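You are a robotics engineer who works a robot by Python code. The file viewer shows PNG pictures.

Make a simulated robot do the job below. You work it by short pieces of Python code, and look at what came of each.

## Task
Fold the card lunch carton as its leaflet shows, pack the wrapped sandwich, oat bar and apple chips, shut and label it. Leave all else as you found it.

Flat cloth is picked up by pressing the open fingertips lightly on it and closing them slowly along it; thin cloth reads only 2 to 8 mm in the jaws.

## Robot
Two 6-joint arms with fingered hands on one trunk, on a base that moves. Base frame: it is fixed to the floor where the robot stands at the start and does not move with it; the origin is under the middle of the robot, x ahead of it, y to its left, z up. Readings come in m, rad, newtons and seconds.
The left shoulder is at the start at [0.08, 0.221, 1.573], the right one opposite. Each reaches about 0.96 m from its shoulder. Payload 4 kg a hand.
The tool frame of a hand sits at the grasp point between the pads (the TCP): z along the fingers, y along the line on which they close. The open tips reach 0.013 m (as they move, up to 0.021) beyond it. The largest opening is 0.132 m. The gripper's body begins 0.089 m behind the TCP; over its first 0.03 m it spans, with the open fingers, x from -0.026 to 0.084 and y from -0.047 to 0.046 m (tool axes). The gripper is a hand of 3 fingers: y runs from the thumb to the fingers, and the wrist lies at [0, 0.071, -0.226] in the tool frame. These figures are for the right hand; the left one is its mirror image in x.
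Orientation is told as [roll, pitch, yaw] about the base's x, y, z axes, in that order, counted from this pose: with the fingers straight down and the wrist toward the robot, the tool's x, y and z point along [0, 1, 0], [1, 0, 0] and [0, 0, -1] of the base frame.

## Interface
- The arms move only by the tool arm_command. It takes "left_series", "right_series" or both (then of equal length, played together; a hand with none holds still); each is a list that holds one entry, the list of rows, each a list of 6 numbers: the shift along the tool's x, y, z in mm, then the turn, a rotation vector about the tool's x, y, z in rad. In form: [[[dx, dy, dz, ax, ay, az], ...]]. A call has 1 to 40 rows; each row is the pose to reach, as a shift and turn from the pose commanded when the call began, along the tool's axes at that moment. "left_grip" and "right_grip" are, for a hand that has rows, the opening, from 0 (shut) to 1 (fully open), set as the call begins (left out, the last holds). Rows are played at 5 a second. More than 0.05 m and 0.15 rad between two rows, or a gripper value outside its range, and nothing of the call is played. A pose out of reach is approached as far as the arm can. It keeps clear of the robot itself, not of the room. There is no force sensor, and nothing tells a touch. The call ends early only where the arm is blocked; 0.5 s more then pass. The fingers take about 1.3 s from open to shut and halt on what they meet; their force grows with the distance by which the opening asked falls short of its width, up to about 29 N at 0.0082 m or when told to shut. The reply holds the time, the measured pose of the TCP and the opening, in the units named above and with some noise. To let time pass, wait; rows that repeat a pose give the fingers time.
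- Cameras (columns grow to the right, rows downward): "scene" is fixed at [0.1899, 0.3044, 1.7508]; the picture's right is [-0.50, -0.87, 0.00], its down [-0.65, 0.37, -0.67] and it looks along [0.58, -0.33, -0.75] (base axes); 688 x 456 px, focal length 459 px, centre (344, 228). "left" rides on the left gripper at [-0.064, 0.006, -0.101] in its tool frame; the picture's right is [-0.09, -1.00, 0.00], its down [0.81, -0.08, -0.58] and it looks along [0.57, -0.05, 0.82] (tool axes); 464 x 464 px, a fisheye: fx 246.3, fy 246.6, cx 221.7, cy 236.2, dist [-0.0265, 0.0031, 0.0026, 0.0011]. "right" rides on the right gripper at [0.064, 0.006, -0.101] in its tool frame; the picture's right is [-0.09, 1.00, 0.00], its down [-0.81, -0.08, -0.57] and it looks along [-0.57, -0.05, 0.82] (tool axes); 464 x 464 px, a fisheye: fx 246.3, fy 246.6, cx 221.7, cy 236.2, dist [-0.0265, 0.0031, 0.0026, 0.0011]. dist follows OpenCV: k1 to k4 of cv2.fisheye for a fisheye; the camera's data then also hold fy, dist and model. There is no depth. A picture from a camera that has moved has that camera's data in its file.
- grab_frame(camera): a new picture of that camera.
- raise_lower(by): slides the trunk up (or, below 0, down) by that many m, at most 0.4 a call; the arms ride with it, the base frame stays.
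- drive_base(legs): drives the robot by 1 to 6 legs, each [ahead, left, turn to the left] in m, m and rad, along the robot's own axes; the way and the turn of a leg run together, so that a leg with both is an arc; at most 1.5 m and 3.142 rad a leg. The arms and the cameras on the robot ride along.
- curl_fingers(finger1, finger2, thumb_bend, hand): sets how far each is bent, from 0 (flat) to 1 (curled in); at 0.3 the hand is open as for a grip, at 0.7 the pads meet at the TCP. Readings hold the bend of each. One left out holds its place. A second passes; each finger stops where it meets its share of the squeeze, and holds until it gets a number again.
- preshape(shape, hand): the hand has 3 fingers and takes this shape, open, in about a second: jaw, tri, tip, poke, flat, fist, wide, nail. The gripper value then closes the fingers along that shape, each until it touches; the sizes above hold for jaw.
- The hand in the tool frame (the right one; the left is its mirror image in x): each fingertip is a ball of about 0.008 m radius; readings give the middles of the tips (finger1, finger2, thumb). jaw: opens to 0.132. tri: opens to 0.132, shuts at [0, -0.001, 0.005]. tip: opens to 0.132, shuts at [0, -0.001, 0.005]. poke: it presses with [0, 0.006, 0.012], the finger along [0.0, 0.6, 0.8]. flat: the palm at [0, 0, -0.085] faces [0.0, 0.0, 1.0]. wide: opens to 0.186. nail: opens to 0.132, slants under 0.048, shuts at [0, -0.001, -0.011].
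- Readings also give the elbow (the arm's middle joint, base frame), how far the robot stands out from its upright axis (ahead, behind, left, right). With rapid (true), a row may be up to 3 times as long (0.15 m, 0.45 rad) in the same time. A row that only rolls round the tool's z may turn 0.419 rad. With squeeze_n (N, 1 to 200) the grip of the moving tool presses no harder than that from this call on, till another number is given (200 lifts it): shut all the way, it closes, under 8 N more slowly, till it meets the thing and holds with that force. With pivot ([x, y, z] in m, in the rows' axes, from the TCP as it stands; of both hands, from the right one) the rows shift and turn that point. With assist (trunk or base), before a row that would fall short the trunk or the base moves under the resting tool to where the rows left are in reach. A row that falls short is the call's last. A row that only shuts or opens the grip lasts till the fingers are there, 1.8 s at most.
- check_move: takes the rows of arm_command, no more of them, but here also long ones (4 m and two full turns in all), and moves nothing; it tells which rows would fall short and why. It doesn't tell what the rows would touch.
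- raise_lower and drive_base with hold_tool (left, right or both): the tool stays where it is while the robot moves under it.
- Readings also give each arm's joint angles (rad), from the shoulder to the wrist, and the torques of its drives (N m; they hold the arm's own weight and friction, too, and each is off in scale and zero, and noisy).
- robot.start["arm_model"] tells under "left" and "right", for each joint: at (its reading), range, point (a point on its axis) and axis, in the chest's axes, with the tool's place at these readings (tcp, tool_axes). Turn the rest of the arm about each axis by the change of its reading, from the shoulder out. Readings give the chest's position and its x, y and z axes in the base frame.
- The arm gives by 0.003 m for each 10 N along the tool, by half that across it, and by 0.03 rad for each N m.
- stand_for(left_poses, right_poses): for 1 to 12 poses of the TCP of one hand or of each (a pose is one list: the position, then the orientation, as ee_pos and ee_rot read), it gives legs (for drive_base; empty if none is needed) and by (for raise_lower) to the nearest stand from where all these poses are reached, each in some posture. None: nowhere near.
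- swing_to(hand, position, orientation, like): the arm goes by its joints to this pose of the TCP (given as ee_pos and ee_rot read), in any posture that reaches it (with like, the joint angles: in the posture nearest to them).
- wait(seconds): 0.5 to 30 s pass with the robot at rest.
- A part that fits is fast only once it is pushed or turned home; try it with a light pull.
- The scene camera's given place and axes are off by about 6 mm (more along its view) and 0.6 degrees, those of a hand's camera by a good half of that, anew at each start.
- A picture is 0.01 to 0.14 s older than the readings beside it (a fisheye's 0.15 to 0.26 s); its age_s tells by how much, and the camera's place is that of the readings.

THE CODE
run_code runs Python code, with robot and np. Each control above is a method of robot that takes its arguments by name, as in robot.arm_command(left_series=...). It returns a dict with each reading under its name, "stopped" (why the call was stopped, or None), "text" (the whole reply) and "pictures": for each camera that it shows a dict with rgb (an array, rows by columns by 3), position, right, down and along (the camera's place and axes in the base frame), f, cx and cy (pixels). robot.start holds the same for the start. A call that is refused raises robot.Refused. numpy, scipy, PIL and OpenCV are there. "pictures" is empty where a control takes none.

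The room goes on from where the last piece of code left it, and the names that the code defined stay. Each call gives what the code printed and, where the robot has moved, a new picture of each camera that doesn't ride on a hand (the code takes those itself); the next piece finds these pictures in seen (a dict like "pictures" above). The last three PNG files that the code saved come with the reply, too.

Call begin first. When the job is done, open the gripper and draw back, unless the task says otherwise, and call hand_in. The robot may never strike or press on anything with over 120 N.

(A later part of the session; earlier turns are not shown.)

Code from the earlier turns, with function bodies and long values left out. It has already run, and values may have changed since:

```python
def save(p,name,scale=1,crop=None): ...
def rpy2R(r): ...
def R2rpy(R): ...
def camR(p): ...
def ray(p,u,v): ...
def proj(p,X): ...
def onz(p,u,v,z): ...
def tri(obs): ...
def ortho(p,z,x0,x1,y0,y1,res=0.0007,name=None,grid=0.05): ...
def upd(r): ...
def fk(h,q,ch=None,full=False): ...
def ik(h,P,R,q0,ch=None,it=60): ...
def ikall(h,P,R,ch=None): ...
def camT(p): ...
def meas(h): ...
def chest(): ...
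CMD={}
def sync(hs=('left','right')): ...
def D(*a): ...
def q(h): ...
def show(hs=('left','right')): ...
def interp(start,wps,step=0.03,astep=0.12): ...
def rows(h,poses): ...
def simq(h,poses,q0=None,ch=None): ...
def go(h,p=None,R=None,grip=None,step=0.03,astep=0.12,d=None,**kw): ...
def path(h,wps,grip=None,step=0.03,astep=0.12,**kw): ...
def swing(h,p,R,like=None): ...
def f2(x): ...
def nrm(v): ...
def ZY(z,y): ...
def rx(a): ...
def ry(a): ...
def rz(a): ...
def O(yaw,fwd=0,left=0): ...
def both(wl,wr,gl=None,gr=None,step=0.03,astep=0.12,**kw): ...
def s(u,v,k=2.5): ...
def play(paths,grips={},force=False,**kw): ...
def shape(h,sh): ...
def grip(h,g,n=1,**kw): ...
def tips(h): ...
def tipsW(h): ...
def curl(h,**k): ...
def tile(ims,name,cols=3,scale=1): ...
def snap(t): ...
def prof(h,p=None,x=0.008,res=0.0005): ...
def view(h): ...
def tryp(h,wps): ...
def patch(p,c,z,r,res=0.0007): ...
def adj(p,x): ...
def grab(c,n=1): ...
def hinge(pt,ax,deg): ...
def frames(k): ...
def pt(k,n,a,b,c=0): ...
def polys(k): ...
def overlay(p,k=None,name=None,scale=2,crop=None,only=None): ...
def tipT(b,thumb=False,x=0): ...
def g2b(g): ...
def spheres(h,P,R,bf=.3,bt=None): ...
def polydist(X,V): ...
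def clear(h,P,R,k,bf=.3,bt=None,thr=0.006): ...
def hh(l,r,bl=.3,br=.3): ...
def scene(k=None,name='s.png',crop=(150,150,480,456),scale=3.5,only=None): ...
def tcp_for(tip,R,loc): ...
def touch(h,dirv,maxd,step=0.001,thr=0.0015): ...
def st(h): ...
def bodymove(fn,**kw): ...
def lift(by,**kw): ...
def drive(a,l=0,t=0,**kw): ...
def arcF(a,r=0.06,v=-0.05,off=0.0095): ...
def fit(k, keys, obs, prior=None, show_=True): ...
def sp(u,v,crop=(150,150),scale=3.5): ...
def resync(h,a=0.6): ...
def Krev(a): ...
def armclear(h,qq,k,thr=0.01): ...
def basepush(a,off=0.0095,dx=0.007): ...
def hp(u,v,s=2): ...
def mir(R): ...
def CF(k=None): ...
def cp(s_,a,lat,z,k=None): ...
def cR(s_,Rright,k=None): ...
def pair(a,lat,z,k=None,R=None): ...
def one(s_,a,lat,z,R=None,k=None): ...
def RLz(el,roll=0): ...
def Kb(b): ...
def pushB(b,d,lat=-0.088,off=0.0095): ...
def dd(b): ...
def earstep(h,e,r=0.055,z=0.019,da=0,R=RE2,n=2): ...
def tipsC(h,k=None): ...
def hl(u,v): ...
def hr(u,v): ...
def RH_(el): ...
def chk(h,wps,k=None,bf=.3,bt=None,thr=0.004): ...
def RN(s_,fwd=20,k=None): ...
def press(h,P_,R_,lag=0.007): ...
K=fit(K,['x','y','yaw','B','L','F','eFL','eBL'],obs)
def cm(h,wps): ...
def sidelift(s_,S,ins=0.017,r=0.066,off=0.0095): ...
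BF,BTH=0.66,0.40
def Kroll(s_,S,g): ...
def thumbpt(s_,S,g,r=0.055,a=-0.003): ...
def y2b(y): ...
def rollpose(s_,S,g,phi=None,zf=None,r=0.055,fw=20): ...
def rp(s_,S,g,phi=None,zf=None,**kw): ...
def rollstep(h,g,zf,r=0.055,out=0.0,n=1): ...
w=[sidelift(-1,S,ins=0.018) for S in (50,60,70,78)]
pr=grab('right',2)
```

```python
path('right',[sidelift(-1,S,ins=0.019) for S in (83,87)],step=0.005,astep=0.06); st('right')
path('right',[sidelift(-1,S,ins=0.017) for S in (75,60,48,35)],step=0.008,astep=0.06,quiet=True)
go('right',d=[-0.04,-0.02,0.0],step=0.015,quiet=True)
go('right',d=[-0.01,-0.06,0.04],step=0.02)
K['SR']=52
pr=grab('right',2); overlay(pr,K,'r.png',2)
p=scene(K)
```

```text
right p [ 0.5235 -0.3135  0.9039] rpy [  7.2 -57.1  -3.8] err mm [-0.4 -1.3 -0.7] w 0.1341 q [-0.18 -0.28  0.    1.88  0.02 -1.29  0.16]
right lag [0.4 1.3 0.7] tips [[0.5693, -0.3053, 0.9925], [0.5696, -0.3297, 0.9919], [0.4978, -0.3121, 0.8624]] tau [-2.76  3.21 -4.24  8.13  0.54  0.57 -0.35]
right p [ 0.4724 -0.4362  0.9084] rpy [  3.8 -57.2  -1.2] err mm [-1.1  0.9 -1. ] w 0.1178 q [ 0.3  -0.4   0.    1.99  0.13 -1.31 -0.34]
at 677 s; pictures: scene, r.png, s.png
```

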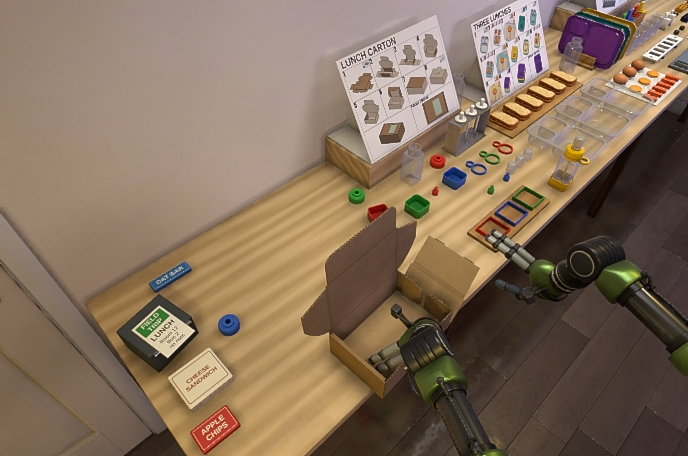

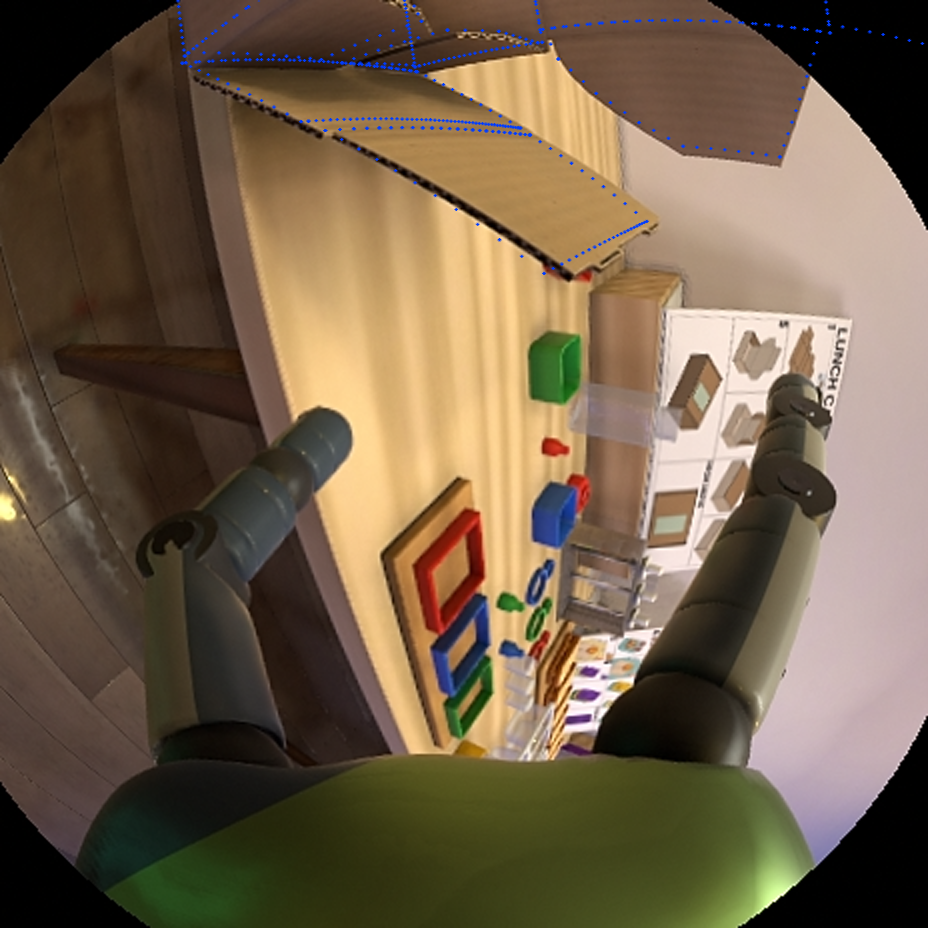

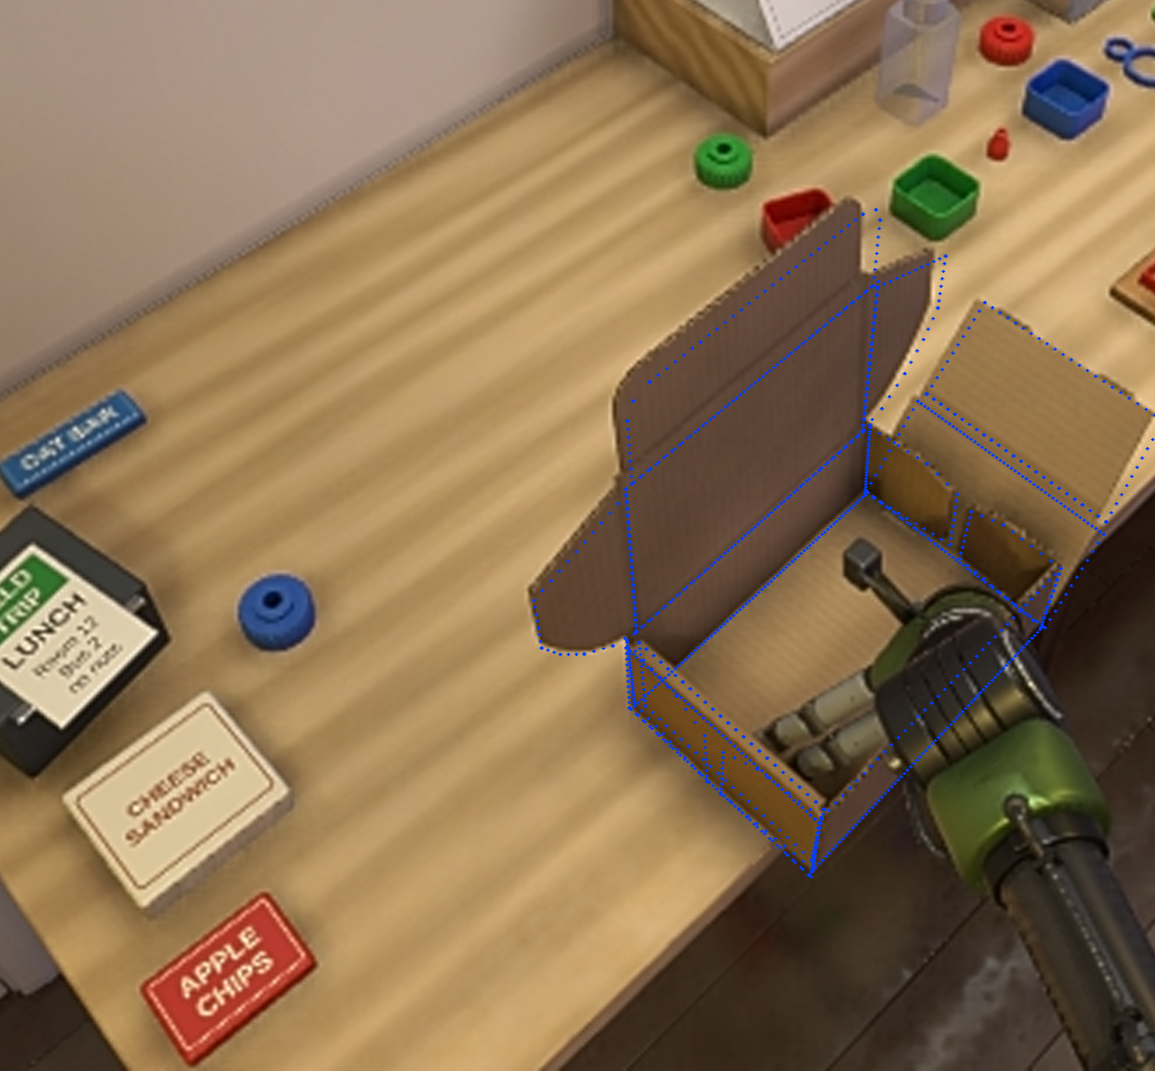

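```python
K['SR']=50
bb=y2b(0.029)
go('left',d=[0,0,0.022],step=0.008,quiet=True); grip('left',0.32,4); resync('left',1.0)
w=[(cp(1,-0.008,0.038,0.024),RN(1,20))]
chk('left',w,K,bb,bb)
path('left',w,step=0.012)
press('left',cp(1,-0.008,0.038,0.010),RN(1,20),0.008)
curl('right',finger1=BF,finger2=BF,thumb_bend=BTH); print(BF,BTH)
Pa,Ra=rollpose(-1,45,0,48,fw=28)[:2]
out=CF()[1]@np.array([0,-1,0.])
w=[(Pa+out*0.06+np.array([-0.06,0,0.03]),Ra),(Pa+out*0.04,Ra),(Pa,Ra)]
chk('right',w,K,BF,BTH); print(cm('right',w))
```

```text
left ik 0.0 [-0.35  0.06  0.    1.41  0.61 -0.99  1.61] min q2 0.02 {}
left p [ 0.5489 -0.1406  0.8263] rpy [-20.4  -1.8  91.7] err mm [-0.8 -1.1  0.8] w 0.0417 q [-0.36  0.04  0.    1.43  0.6  -0.99  1.61]
left lag [-0.1  2.1 -7.4] tips [[0.5623, -0.1124, 0.8197], [0.5391, -0.1115, 0.8124], [0.5516, -0.1715, 0.8145]] tau [-0.05  4.64 -0.34  0.63  0.42  0.02  0.33]
0.66 0.4
right ik 1.0373 [ 0.6   2.16  0.    0.03  1.12 -1.56 -3.  ] min q2 -0.35 {}
{'stopped': None, 'right hand would fall short': 'row 10, 11, 12, 13, 14, 15 (row 10: joint 5 at its end (1 is at the shoulder); short by 0.006 m and 0.122 rad; another posture of the arm reaches the last pose; with assist the robot looks for a place from which the rows are in reach)', 'right fingertips at the last pose, as now bent (base frame)': [[0.666, -0.307, 0.842], [0.643, -0.305, 0.835], [0.641, -0.259, 0.895]]}
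None
at 685 s; pictures: scene
```

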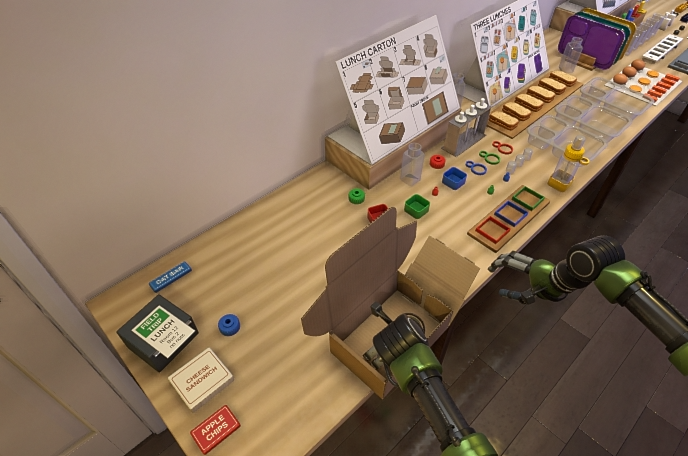

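```python
print(chest())
```

```text
(array([ 0.0207, -0.1605,  1.4829]), array([[ 1.    , -0.0017, -0.0006],
       [ 0.0017,  1.    , -0.0002],
       [ 0.0005,  0.0002,  1.    ]]))
at 685 s; pictures: none, as the robot has not moved
```

```python
seq=[w[0],w[1],w[2]]+[rp(-1,S,0,48,fw=f_) for S,f_ in ((60,26),(75,23),(90,20))]+[rp(-1,90,45,43.5),rp(-1,90,68,33,r=.058),rp(-1,90,108,None,.057),rp(-1,90,174,None,.027),(cp(-1,-0.005,0.116,0.027),cR(-1,O(-90,20,-3)))]
c0=chest()
for du,dv in ((0,0),(0,-0.08),(0,-0.14),(-0.05,-0.08),(0.05,-0.08)):
    ch=(c0[0]+np.array([du,dv,0]),c0[1]); print(du,dv, 'left',ik('left',*CMD['left'],q('left'),ch)[0].round(2),ik('left',*CMD['left'],q('left'),ch)[1].round(4))
    qq=np.array([0.2,-0.1,0,1.9,0.7,-1.6,1.3]); 
    for P_,R_ in seq[::-1]:
        qq,e=ik('right',P_,R_,qq,ch); print('    ',qq.round(2),round(e,4))
```

```text
0 0 left [-0.36  0.07  0.    1.35  0.63 -0.95  1.58] 0.0
     [-0.06  0.03  0.    1.46  0.69 -1.22  1.31] 0.0
     [-0.1   0.03  0.    1.47  0.63 -1.22  1.35] 0.0
     [ 0.08  0.03  0.    1.49  0.98 -1.37  1.24] 0.0
     [ 0.22  0.08  0.    1.35  1.32 -1.52  1.14] 0.0
     [ 0.31  0.13  0.    1.2   1.47 -1.63  1.08] 0.0001
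     [ 0.42  0.2   0.    1.08  1.51 -1.75  1.05] 0.0001
     [ 0.5   0.24  0.    1.    1.5  -1.79  0.97] 0.0
     [ 0.57  0.3   0.    0.85  1.48 -1.81  0.84] 0.0001
     [ 0.62  0.43  0.    0.55  1.43 -1.82  0.64] 0.0
     [ 0.69  0.67  0.    0.09  1.32 -1.83  0.42] 0.0069
     [ 0.77  2.16  0.    0.03  1.15 -1.51 -3.  ] 1.0333
0 -0.08 left [-0.16  0.02  0.    1.41  0.69 -1.08  1.41] 0.0
     [-0.26  0.07  0.    1.41  0.64 -1.1   1.48] 0.0001
     [-0.3   0.07  0.    1.42  0.58 -1.1   1.53] 0.0
     [-0.13  0.04  0.    1.49  0.95 -1.2   1.36] 0.0
     [ 0.02  0.05  0.    1.38  1.34 -1.33  1.19] 0.0
     [ 0.11  0.08  0.    1.26  1.52 -1.44  1.1 ] 0.0001
     [ 0.23  0.12  0.    1.18  1.57 -1.57  1.08] 0.0
     [ 0.32  0.13  0.    1.14  1.56 -1.62  1.01] 0.0
     [ 0.4   0.17  0.    1.03  1.55 -1.66  0.9 ] 0.0
     [ 0.46  0.24  0.    0.84  1.53 -1.69  0.76] 0.0001
     [ 0.54  0.32  0.    0.72  1.48 -1.76  0.72] 0.0001
     [ 0.66  0.12  0.    1.1   1.48 -1.89  0.9 ] 0.0
0 -0.14 left [ 0.    0.    0.    1.43  0.73 -1.18  1.27] 0.0
     [-0.4   0.12  0.    1.34  0.59 -1.01  1.6 ] 0.0
     [-0.43  0.13  0.    1.35  0.53 -1.01  1.65] 0.0
     [-0.28  0.07  0.    1.45  0.92 -1.08  1.45] 0.0
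     [-0.13  0.06  0.    1.37  1.35 -1.18  1.23] 0.0
     [-0.04  0.08  0.    1.27  1.55 -1.29  1.11] 0.0001
     [ 0.09  0.1   0.    1.22  1.6  -1.43  1.08] 0.0
     [ 0.17  0.09  0.    1.19  1.6  -1.48  1.02] 0.0
     [ 0.25  0.11  0.    1.11  1.6  -1.53  0.92] 0.0
     [ 0.32  0.16  0.    0.95  1.6  -1.57  0.79] 0.0001
     [ 0.41  0.21  0.    0.88  1.55 -1.65  0.77] 0.0
     [ 0.53  0.02  0.    1.22  1.53 -1.77  0.93] 0.0
-0.05 -0.08 left [-0.14  0.16  0.    1.24  0.71 -1.07  1.37] 0.0
     [-0.24  0.21  0.    1.23  0.66 -1.08  1.43] 0.0
     [-0.26  0.21  0.    1.24  0.6  -1.08  1.47] 0.0
     [-0.11  0.18  0.    1.31  0.97 -1.2   1.32] 0.0
     [ 0.02  0.2   0.    1.2   1.35 -1.32  1.15] 0.0
     [ 0.1   0.24  0.    1.06  1.53 -1.42  1.06] 0.0001
     [ 0.21  0.28  0.    0.97  1.57 -1.55  1.02] 0.0001
     [ 0.29  0.29  0.    0.92  1.57 -1.59  0.95] 0.0
     [ 0.35  0.33  0.    0.79  1.56 -1.62  0.83] 0.0001
     [ 0.41  0.45  0.    0.5   1.54 -1.65  0.63] 0.0001
     [ 0.49  0.65  0.    0.12  1.48 -1.69  0.45] 0.0048
     [ 0.55  2.16  0.    0.03  1.2  -1.32 -3.  ] 1.0363
0.05 -0.08 left [-0.18 -0.12  0.    1.56  0.68 -1.07  1.43] 0.0
     [-0.3  -0.06  0.    1.56  0.62 -1.09  1.52] 0.0001
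     [-0.34 -0.06  0.    1.57  0.56 -1.09  1.58] 0.0
     [-0.15 -0.1   0.    1.63  0.95 -1.2   1.38] 0.0
     [ 0.02 -0.09  0.    1.53  1.34 -1.33  1.2 ] 0.0
     [ 0.13 -0.05  0.    1.42  1.51 -1.45  1.12] 0.0001
     [ 0.27 -0.01  0.    1.35  1.56 -1.61  1.1 ] 0.0
     [ 0.36 -0.    0.    1.3   1.55 -1.66  1.04] 0.0
     [ 0.45  0.03  0.    1.2   1.54 -1.71  0.94] 0.0
     [ 0.52  0.09  0.    1.04  1.51 -1.75  0.81] 0.0
     [ 0.61  0.16  0.    0.95  1.47 -1.83  0.78] 0.0
     [ 0.75  0.01  0.    1.23  1.45 -1.97  0.91] 0.0
at 685 s; pictures: none, as the robot has not moved
```

```python
go('left',d=[0,0,0.022],step=0.008,quiet=True); resync('left',1.0)
drive(0.02,-0.11,hold_tool='left')
print(chest()[0],meas('left')[0],meas('right')[0])
go('left',cp(1,-0.008,0.038,0.024),RN(1,20),step=0.01)
press('left',cp(1,-0.008,0.038,0.010),RN(1,20),0.008)
w=[(Pa+out*0.06+np.array([-0.05,0,0.02]),Ra),(Pa+out*0.04,Ra),(Pa,Ra)]
chk('right',w,K,BF,BTH); cm('right',w)
p=scene(K)
```

```text
chest [ 0.0431 -0.2705  1.4833] heading [0.1035, -0.2555, 0.232]
[ 0.0431 -0.2705  1.4833] [ 0.5482 -0.1421  0.8337] [ 0.4944 -0.5471  0.9088]
left p [ 0.5511 -0.1393  0.826 ] rpy [-19.8  -1.4  92.2] err mm [1.4 0.2 0.5] w 0.0421 q [-0.08 -0.07  0.    1.55  0.7  -1.17  1.38]
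left lag [-1.3 -1.6 -8.6] tips [[0.5632, -0.1086, 0.8207], [0.5399, -0.1096, 0.8133], [0.5534, -0.1678, 0.8158]] tau [-0.56  1.04 -0.84  0.7   0.22 -0.12  0.37]
right ik 0.0 [ 0.41  0.14  0.    0.98  1.56 -1.65  0.8 ] min q2 -0.36 {}
{'stopped': None, 'every row is in reach': '', 'right fingertips at the last pose, as now bent (base frame)': [[0.667, -0.307, 0.842], [0.644, -0.305, 0.835], [0.642, -0.259, 0.894]]}
at 691 s; pictures: scene, s.png
```

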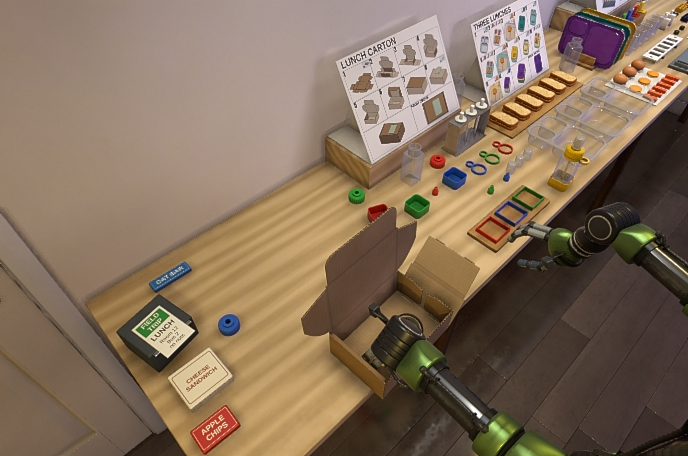

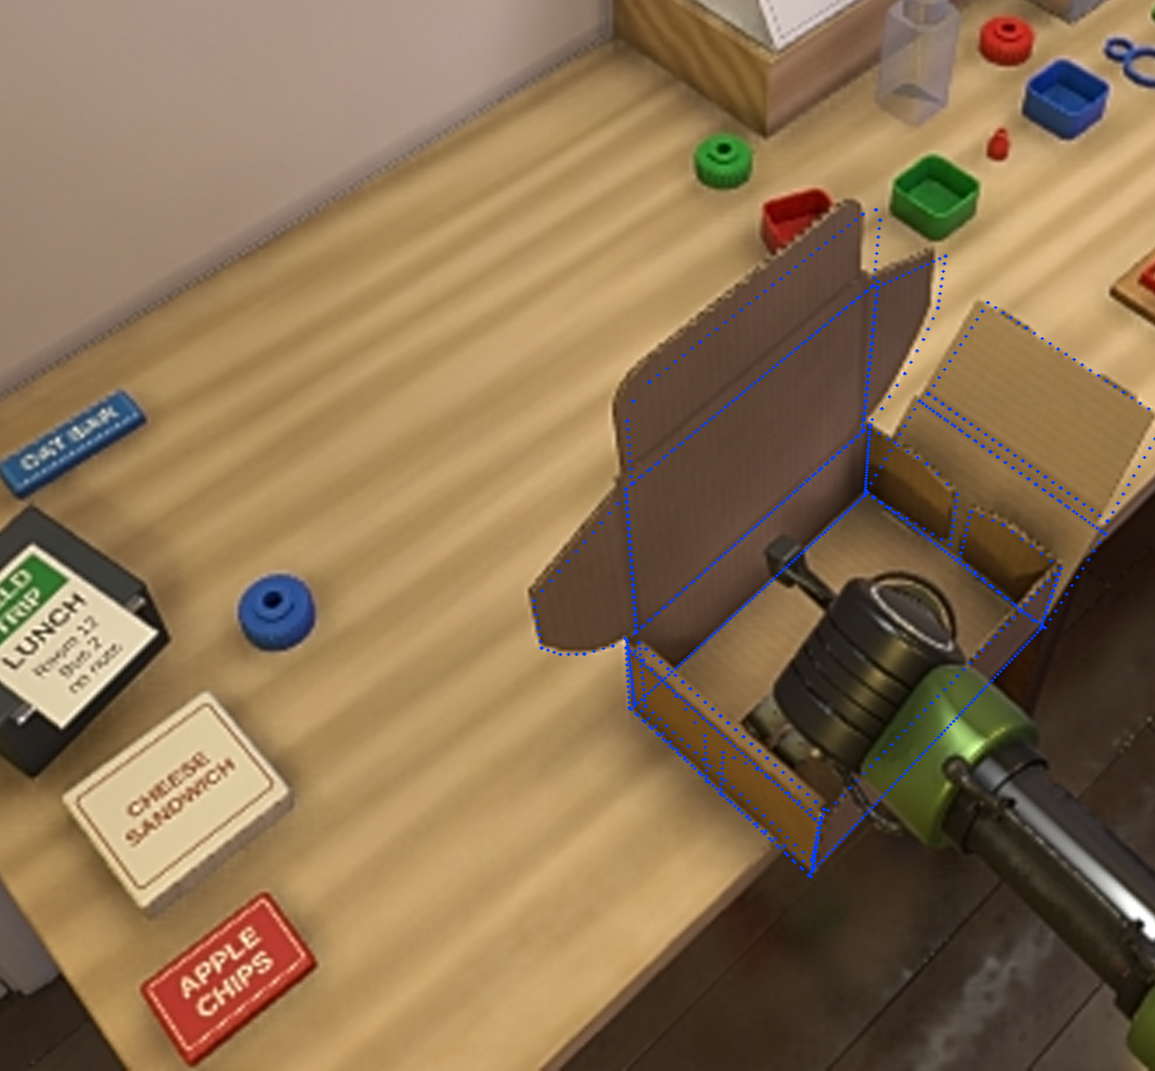

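```python
w=[(Pa+out*0.06+np.array([-0.05,0,0.04]),Ra),(Pa+out*0.04+np.array([0,0,0.02]),Ra),(Pa+out*0.012+np.array([0,0,0.004]),Ra)]
chk('right',w,K,BF,BTH)
for P_,R_ in w:
    S_,N_=spheres('right',P_,R_,BF,BTH); i=(S_[:,2]-S_[:,3]).argmin(); print(N_[i],S_[i].round(3))
path('right',w[:1],step=0.02); resync('right',0.6)
path('right',w[1:],step=0.012)
pr=grab('right',2); overlay(pr,K,'r.png',2)
```

```text
right ik 0.0 [ 0.44  0.14  0.    0.98  1.55 -1.67  0.81] min q2 -0.36 {}
f2d [ 0.505 -0.513  0.876  0.009]
f2d [ 0.554 -0.493  0.856  0.009]
f2d [ 0.553 -0.465  0.84   0.009]
right p [ 0.5144 -0.5042  0.8927] rpy [ 28.   48.1 -88.2] err mm [-1.5 -1.3 -1.1] w 0.0599 q [ 0.62  0.02  0.    1.25  1.51 -1.85  0.95]
right p [ 0.5637 -0.4535  0.8566] rpy [ 28.1  48.1 -88.2] err mm [-0.4  1.5 -1.2] w 0.0599 q [ 0.44  0.13  0.    1.01  1.55 -1.67  0.81]
at 698 s; pictures: scene, r.png
```

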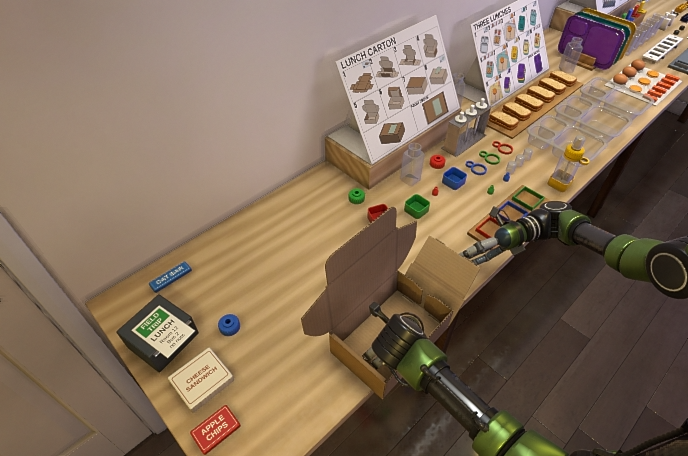

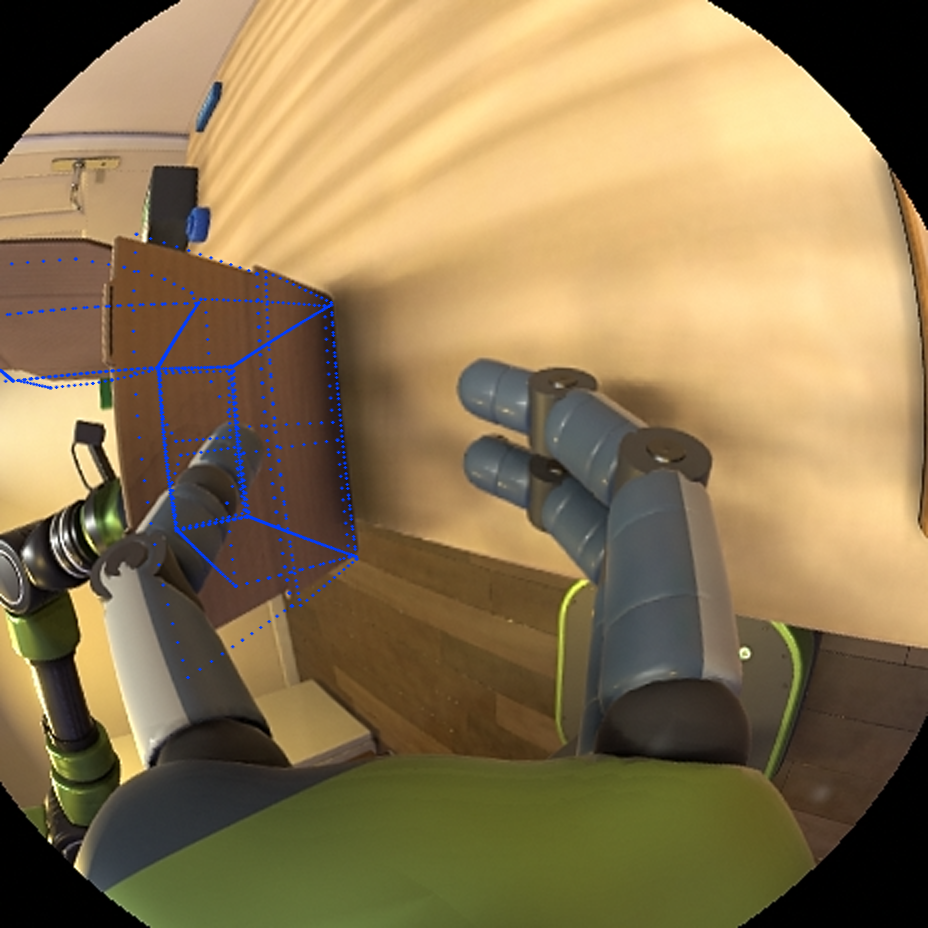

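```python
w=[rp(-1,S,0,48,fw=f_) for S,f_ in ((50,27),(60,26),(70,24),(80,22),(90,20))]
for P_,R_ in w[-1:]: print(hh(CMD['left'],(P_,R_),bb,.5))
path('right',w,step=0.01,astep=0.08); print(tipsC('right'),thumbpt(-1,90,0))
w=[rp(-1,90,g,48-0.1*g) for g in (5,15,25,35,45)]
path('right',w,step=0.006,astep=0.06); print(tipsC('right'),thumbpt(-1,90,45)); st('left')
pl=grab('left',2); pr=grab('right',2); overlay(pl,Kroll(-1,90,45),'l.png',2); overlay(pr,Kroll(-1,90,45),'r.png',2)
p=scene(Kroll(-1,90,45))
```

```text
(123, 'palm', 'thtip')
right p [ 0.5625 -0.3477  0.9013] rpy [ 20.7  48.2 -87.9] err mm [ 1.8 -1.1 -0.6] w 0.0602 q [ 0.17  0.04  0.    1.29  1.59 -1.5   1.09]
[[0.0104, -0.1803, 0.0874], [-0.0117, -0.1741, 0.0834], [-0.0031, -0.1313, 0.1431]] [-0.003   0.1273  0.1405]
right p [ 0.5614 -0.3039  0.8952] rpy [ 20.3  43.8 -87.9] err mm [2.3 0.8 0. ] w 0.0534 q [ 0.04  0.01  0.    1.34  1.54 -1.36  1.11]
[[0.011, -0.1373, 0.0821], [-0.0112, -0.1315, 0.0777], [0.0002, -0.0848, 0.1256]] [-0.003   0.0823  0.1304]
left lag [-1.2  1.8 -9.6] tips [[0.563, -0.1119, 0.8218], [0.5402, -0.112, 0.8136], [0.5536, -0.1725, 0.8167]] tau [ 0.38  1.1  -0.32  0.14 -0.07  0.14  0.13]
at 704 s; pictures: scene, l.png, r.png, s.png
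```

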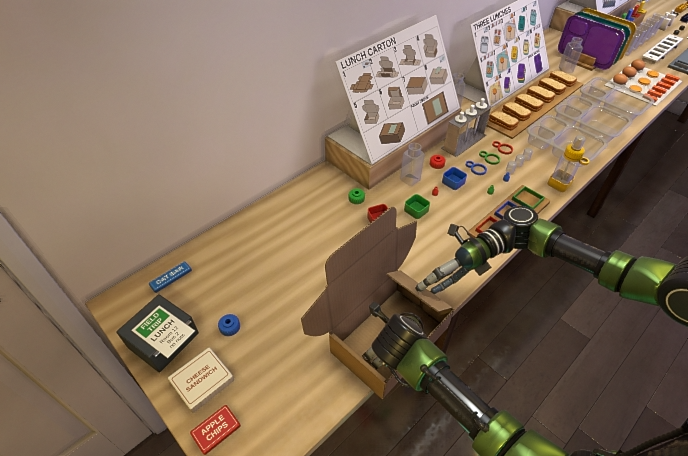

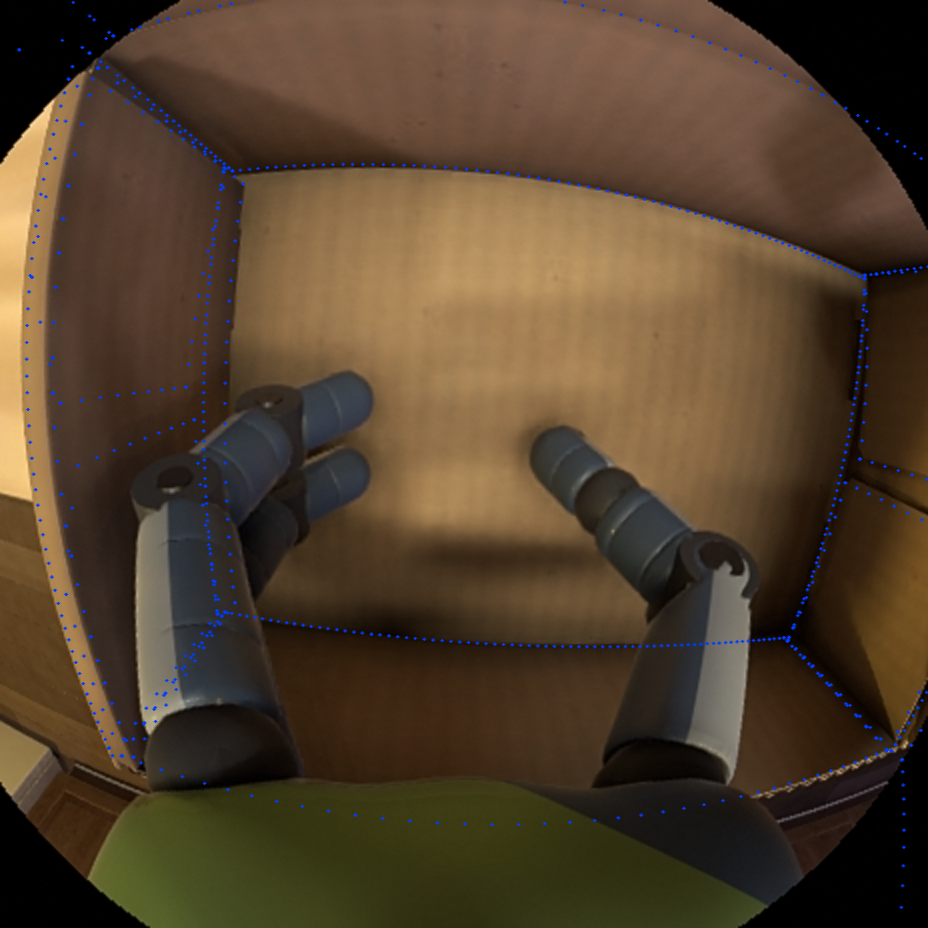

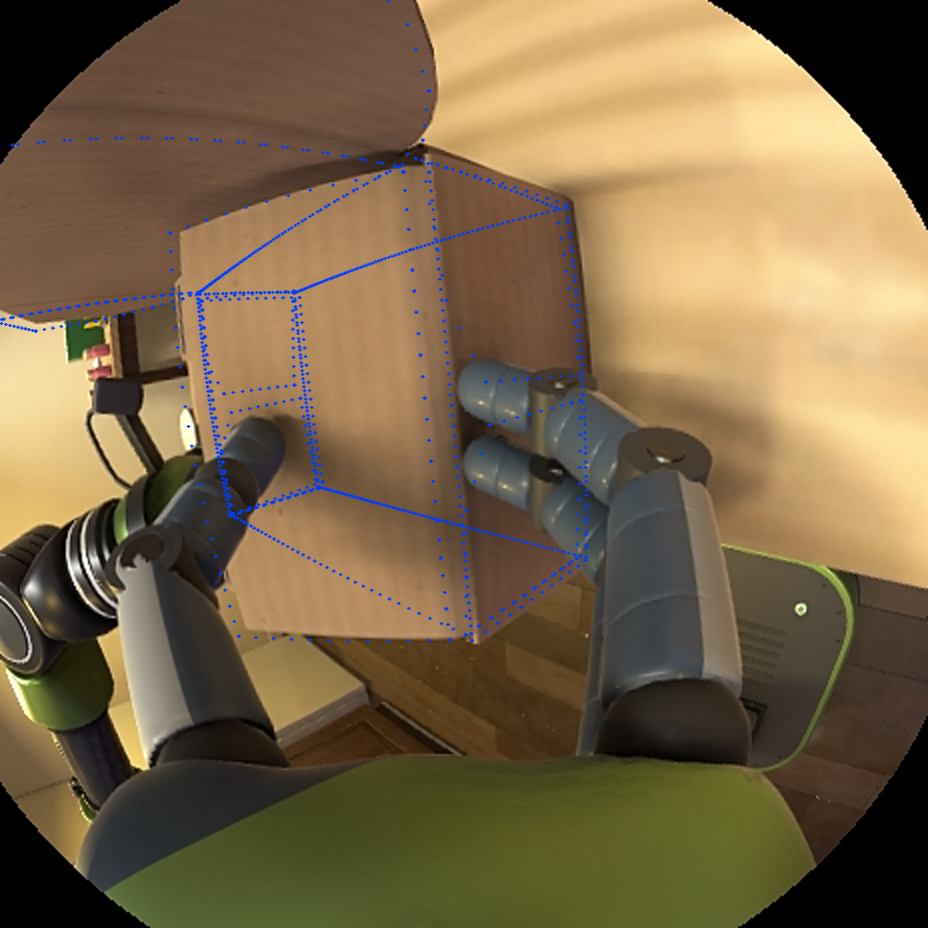

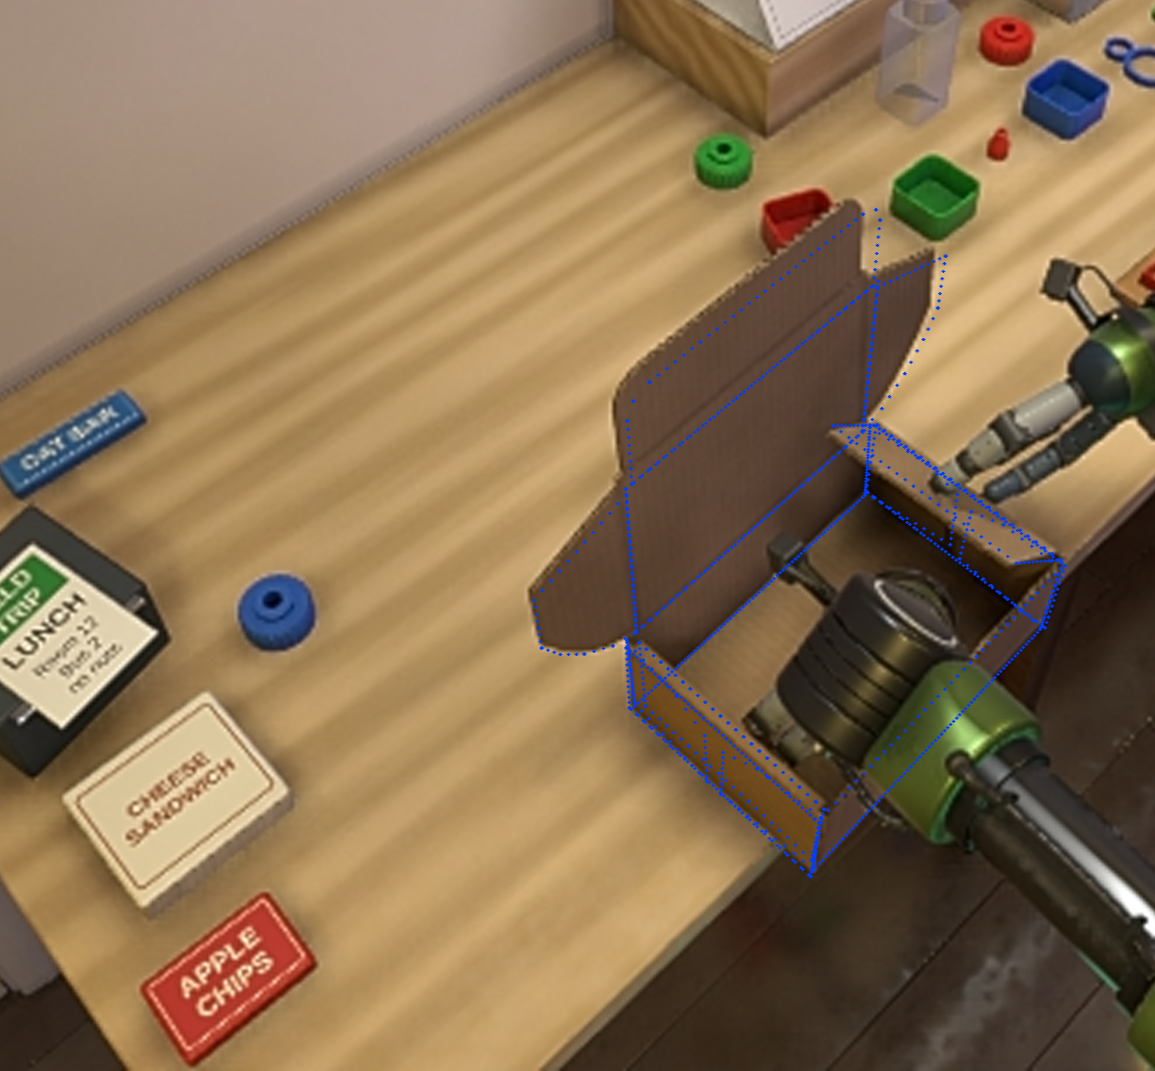

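```python
w=[rp(-1,90,52,41,r=.055),rp(-1,90,60,37,r=.055),rp(-1,90,68,33,r=.055)]
path('right',w,step=0.006,astep=0.06); print(tipsC('right'),thumbpt(-1,90,68))
for g,zf,r in ((78,.065,.054),(88,.063,.053),(98,.06,.051),(108,.057,.049)):
    rollstep('right',g,zf,r,0.001)
st('left')
pl=grab('left',2); pr=grab('right',2); overlay(pl,Kroll(-1,90,108),'l.png',2); overlay(pr,Kroll(-1,90,108),'r.png',2)
p=scene(Kroll(-1,90,108))
```

```text
right p [ 0.5603 -0.296   0.8892] rpy [ 20.3  33.2 -88. ] err mm [ 1.5 -2.1  2.3] w 0.0553 q [-0.05 -0.01  0.    1.46  1.34 -1.25  1.21]
[[0.0101, -0.1314, 0.0782], [-0.0132, -0.1261, 0.0716], [-0.0009, -0.0705, 0.1119]] [-0.003   0.0655  0.1133]
78 bt 0.38 tips [[0.0096, -0.1292, 0.0676], [-0.0141, -0.1278, 0.0611], [-0.0017, -0.0621, 0.1017]] want [-0.003   0.0615  0.1039] lag [-0.8 -1.7 -0.1]
88 bt 0.39 tips [[0.0103, -0.1279, 0.0669], [-0.0125, -0.1251, 0.0589], [-0.0012, -0.0577, 0.0955]] want [-0.003   0.0592  0.0942] lag [-1.5 -2.7 -1.2]
98 bt 0.4 tips [[0.0096, -0.1282, 0.0645], [-0.012, -0.1269, 0.0548], [-0.0021, -0.0542, 0.0894]] want [-0.003   0.0595  0.0845] lag [-0.9 -2.2 -1.6]
108 bt 0.43 tips [[0.0096, -0.1293, 0.0612], [-0.0139, -0.1253, 0.0552], [-0.0018, -0.0686, 0.0755]] want [-0.003   0.0614  0.0755] lag [-0.9 -0.9 -1.2]
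left lag [-1.1 -1.9 -9.4] tips [[0.563, -0.1083, 0.8217], [0.5404, -0.1085, 0.8132], [0.5533, -0.1688, 0.8163]] tau [-1.52  0.96  0.27 -0.26  1.18 -0.24  0.37]
at 715 s; pictures: scene, l.png, r.png, s.png
```

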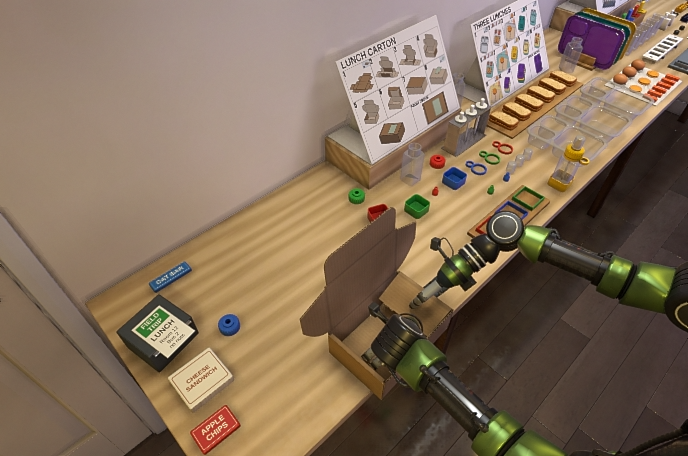

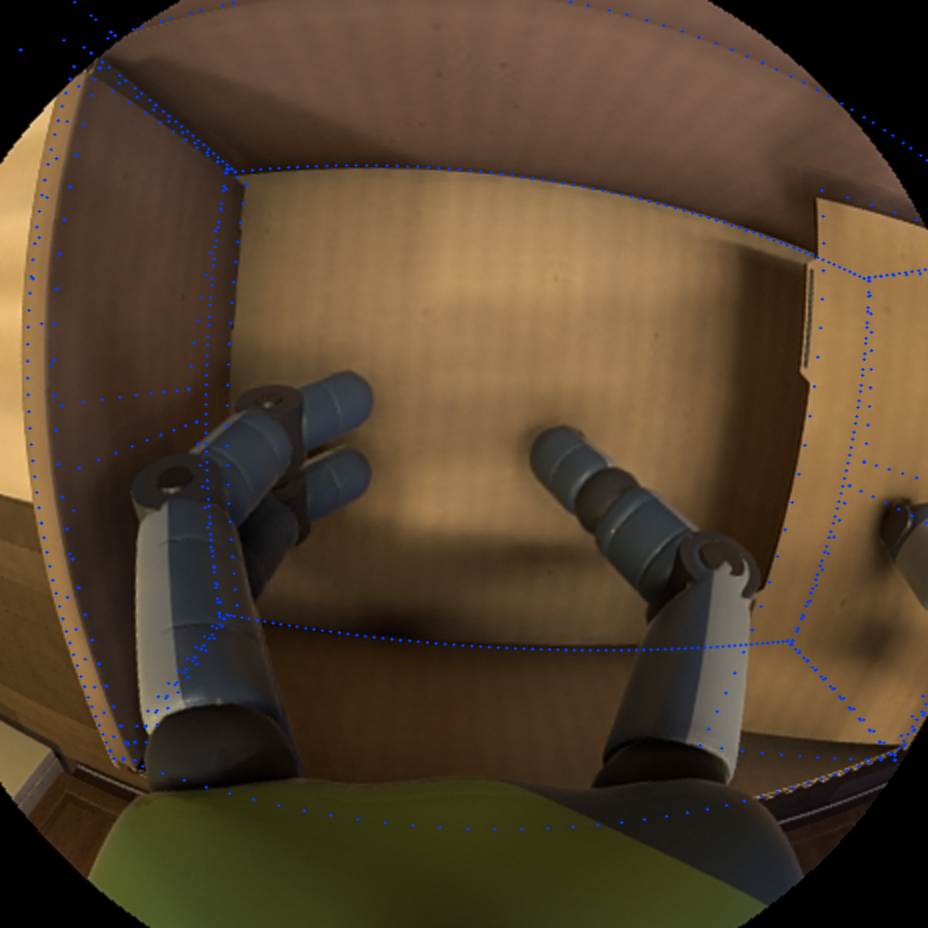

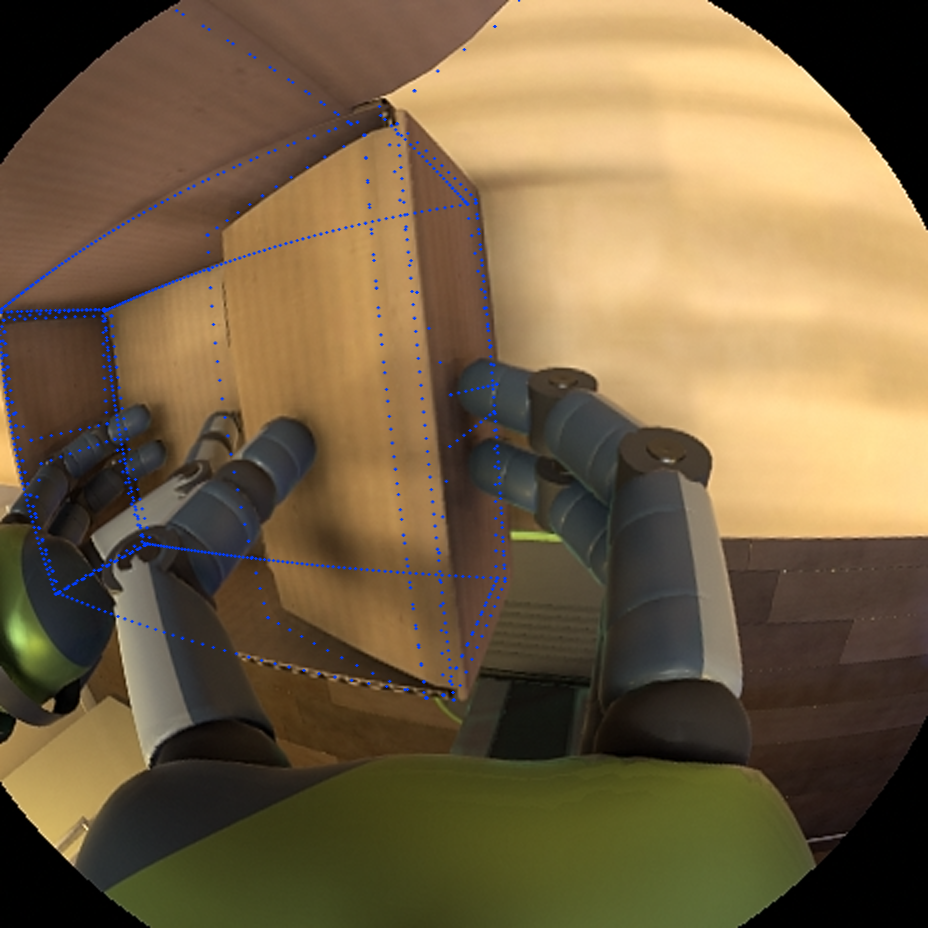

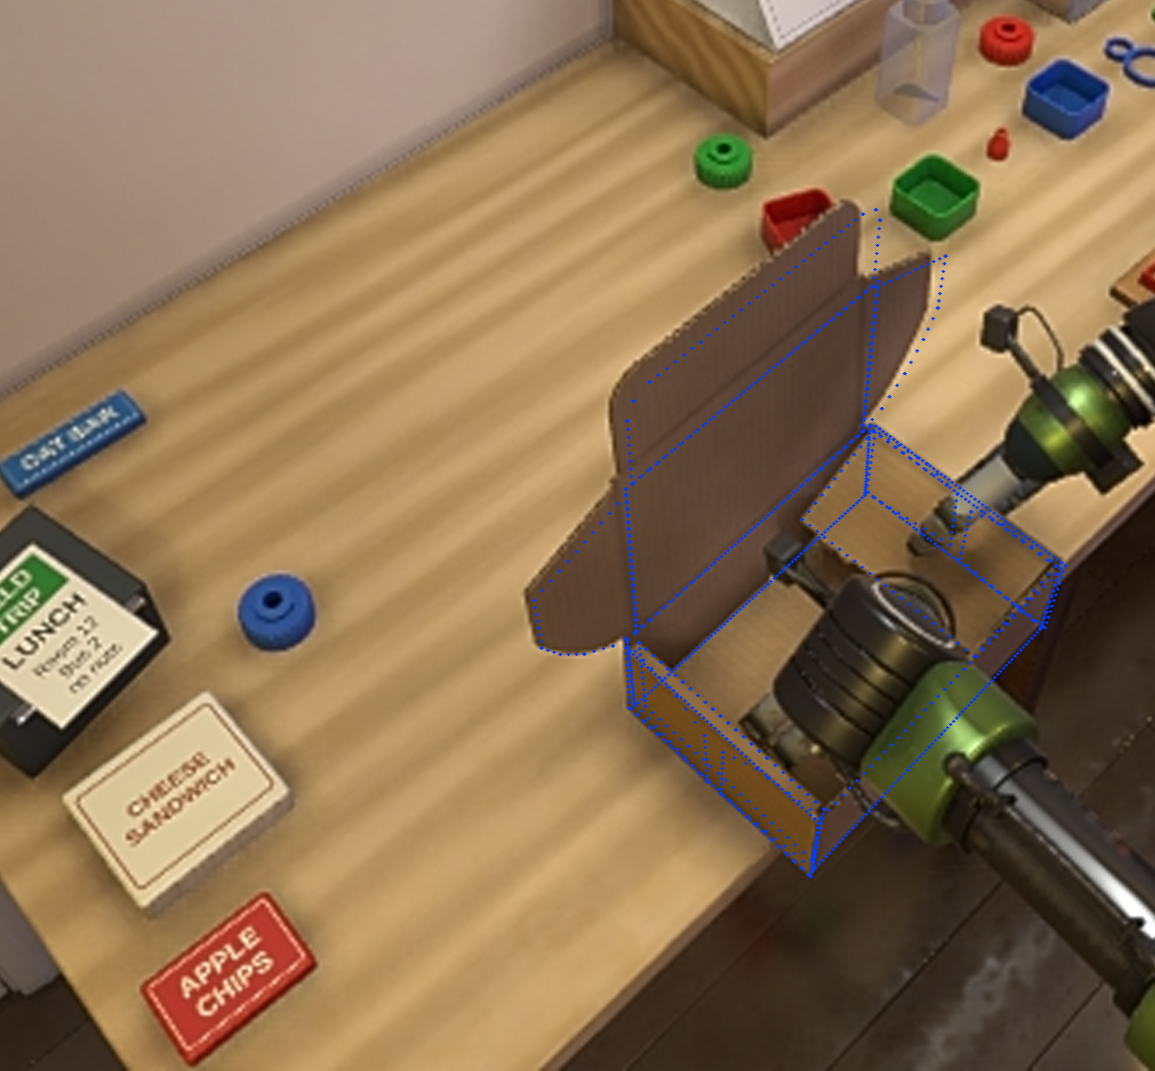

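```python
for g,zf,r in ((116,.056,.049),(126,.052,.049),(136,.047,.049),(146,.041,.050),(156,.035,.052),(166,.030,.054),(174,.027,.055)):
    rollstep('right',g,zf,r,0.001)
st('left')
pl=grab('left',2); pr=grab('right',2); overlay(pl,None,'l.png',2); overlay(pr,None,'r.png',2)
p=scene(None)
```

```text
116 bt 0.44 tips [[0.0102, -0.1289, 0.0597], [-0.0129, -0.1272, 0.0526], [-0.002, -0.0562, 0.0713]] want [-0.003   0.0624  0.0681] lag [-1.7 -0.9  0. ]
126 bt 0.46 tips [[0.0103, -0.127, 0.0559], [-0.0109, -0.1281, 0.0459], [-0.0019, -0.0449, 0.0663]] want [-0.003   0.0651  0.0592] lag [-2.2 -0.   0.7]
136 bt 0.49 tips [[0.0101, -0.1272, 0.0508], [-0.0119, -0.1275, 0.0426], [-0.0018, -0.0728, 0.052]] want [-0.003   0.0692  0.0509] lag [-1.8 -1.4 -0.5]
146 bt 0.52 tips [[0.0092, -0.1275, 0.0451], [-0.0125, -0.1263, 0.0373], [-0.0014, -0.071, 0.0435]] want [-0.003   0.0741  0.0427] lag [-1.8 -1.3  0.1]
156 bt 0.56 tips [[0.0098, -0.1279, 0.0402], [-0.0121, -0.128, 0.0294], [-0.0014, -0.0796, 0.0354]] want [-0.003   0.08    0.0344] lag [-1.9 -1.  -0.5]
166 bt 0.6 tips [[0.0116, -0.1298, 0.0326], [-0.0105, -0.1305, 0.0232], [-0.0015, -0.0873, 0.0292]] want [-0.003   0.0875  0.0274] lag [-2.7  2.8  0.7]
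174 bt 0.64 tips [[0.0113, -0.1302, 0.0309], [-0.0113, -0.1306, 0.0236], [-0.0008, -0.0962, 0.026]] want [-0.003   0.0946  0.0238] lag [-2.2 -1.7 -0.6]
left lag [-2.3 -0.5 -8.7] tips [[0.5642, -0.1097, 0.8208], [0.5407, -0.1115, 0.8128], [0.5546, -0.1702, 0.8159]] tau [ 1.15 -0.36 -0.11 -0.01 -0.41 -0.36  0.51]
at 732 s; pictures: scene, l.png, r.png, s.png
```

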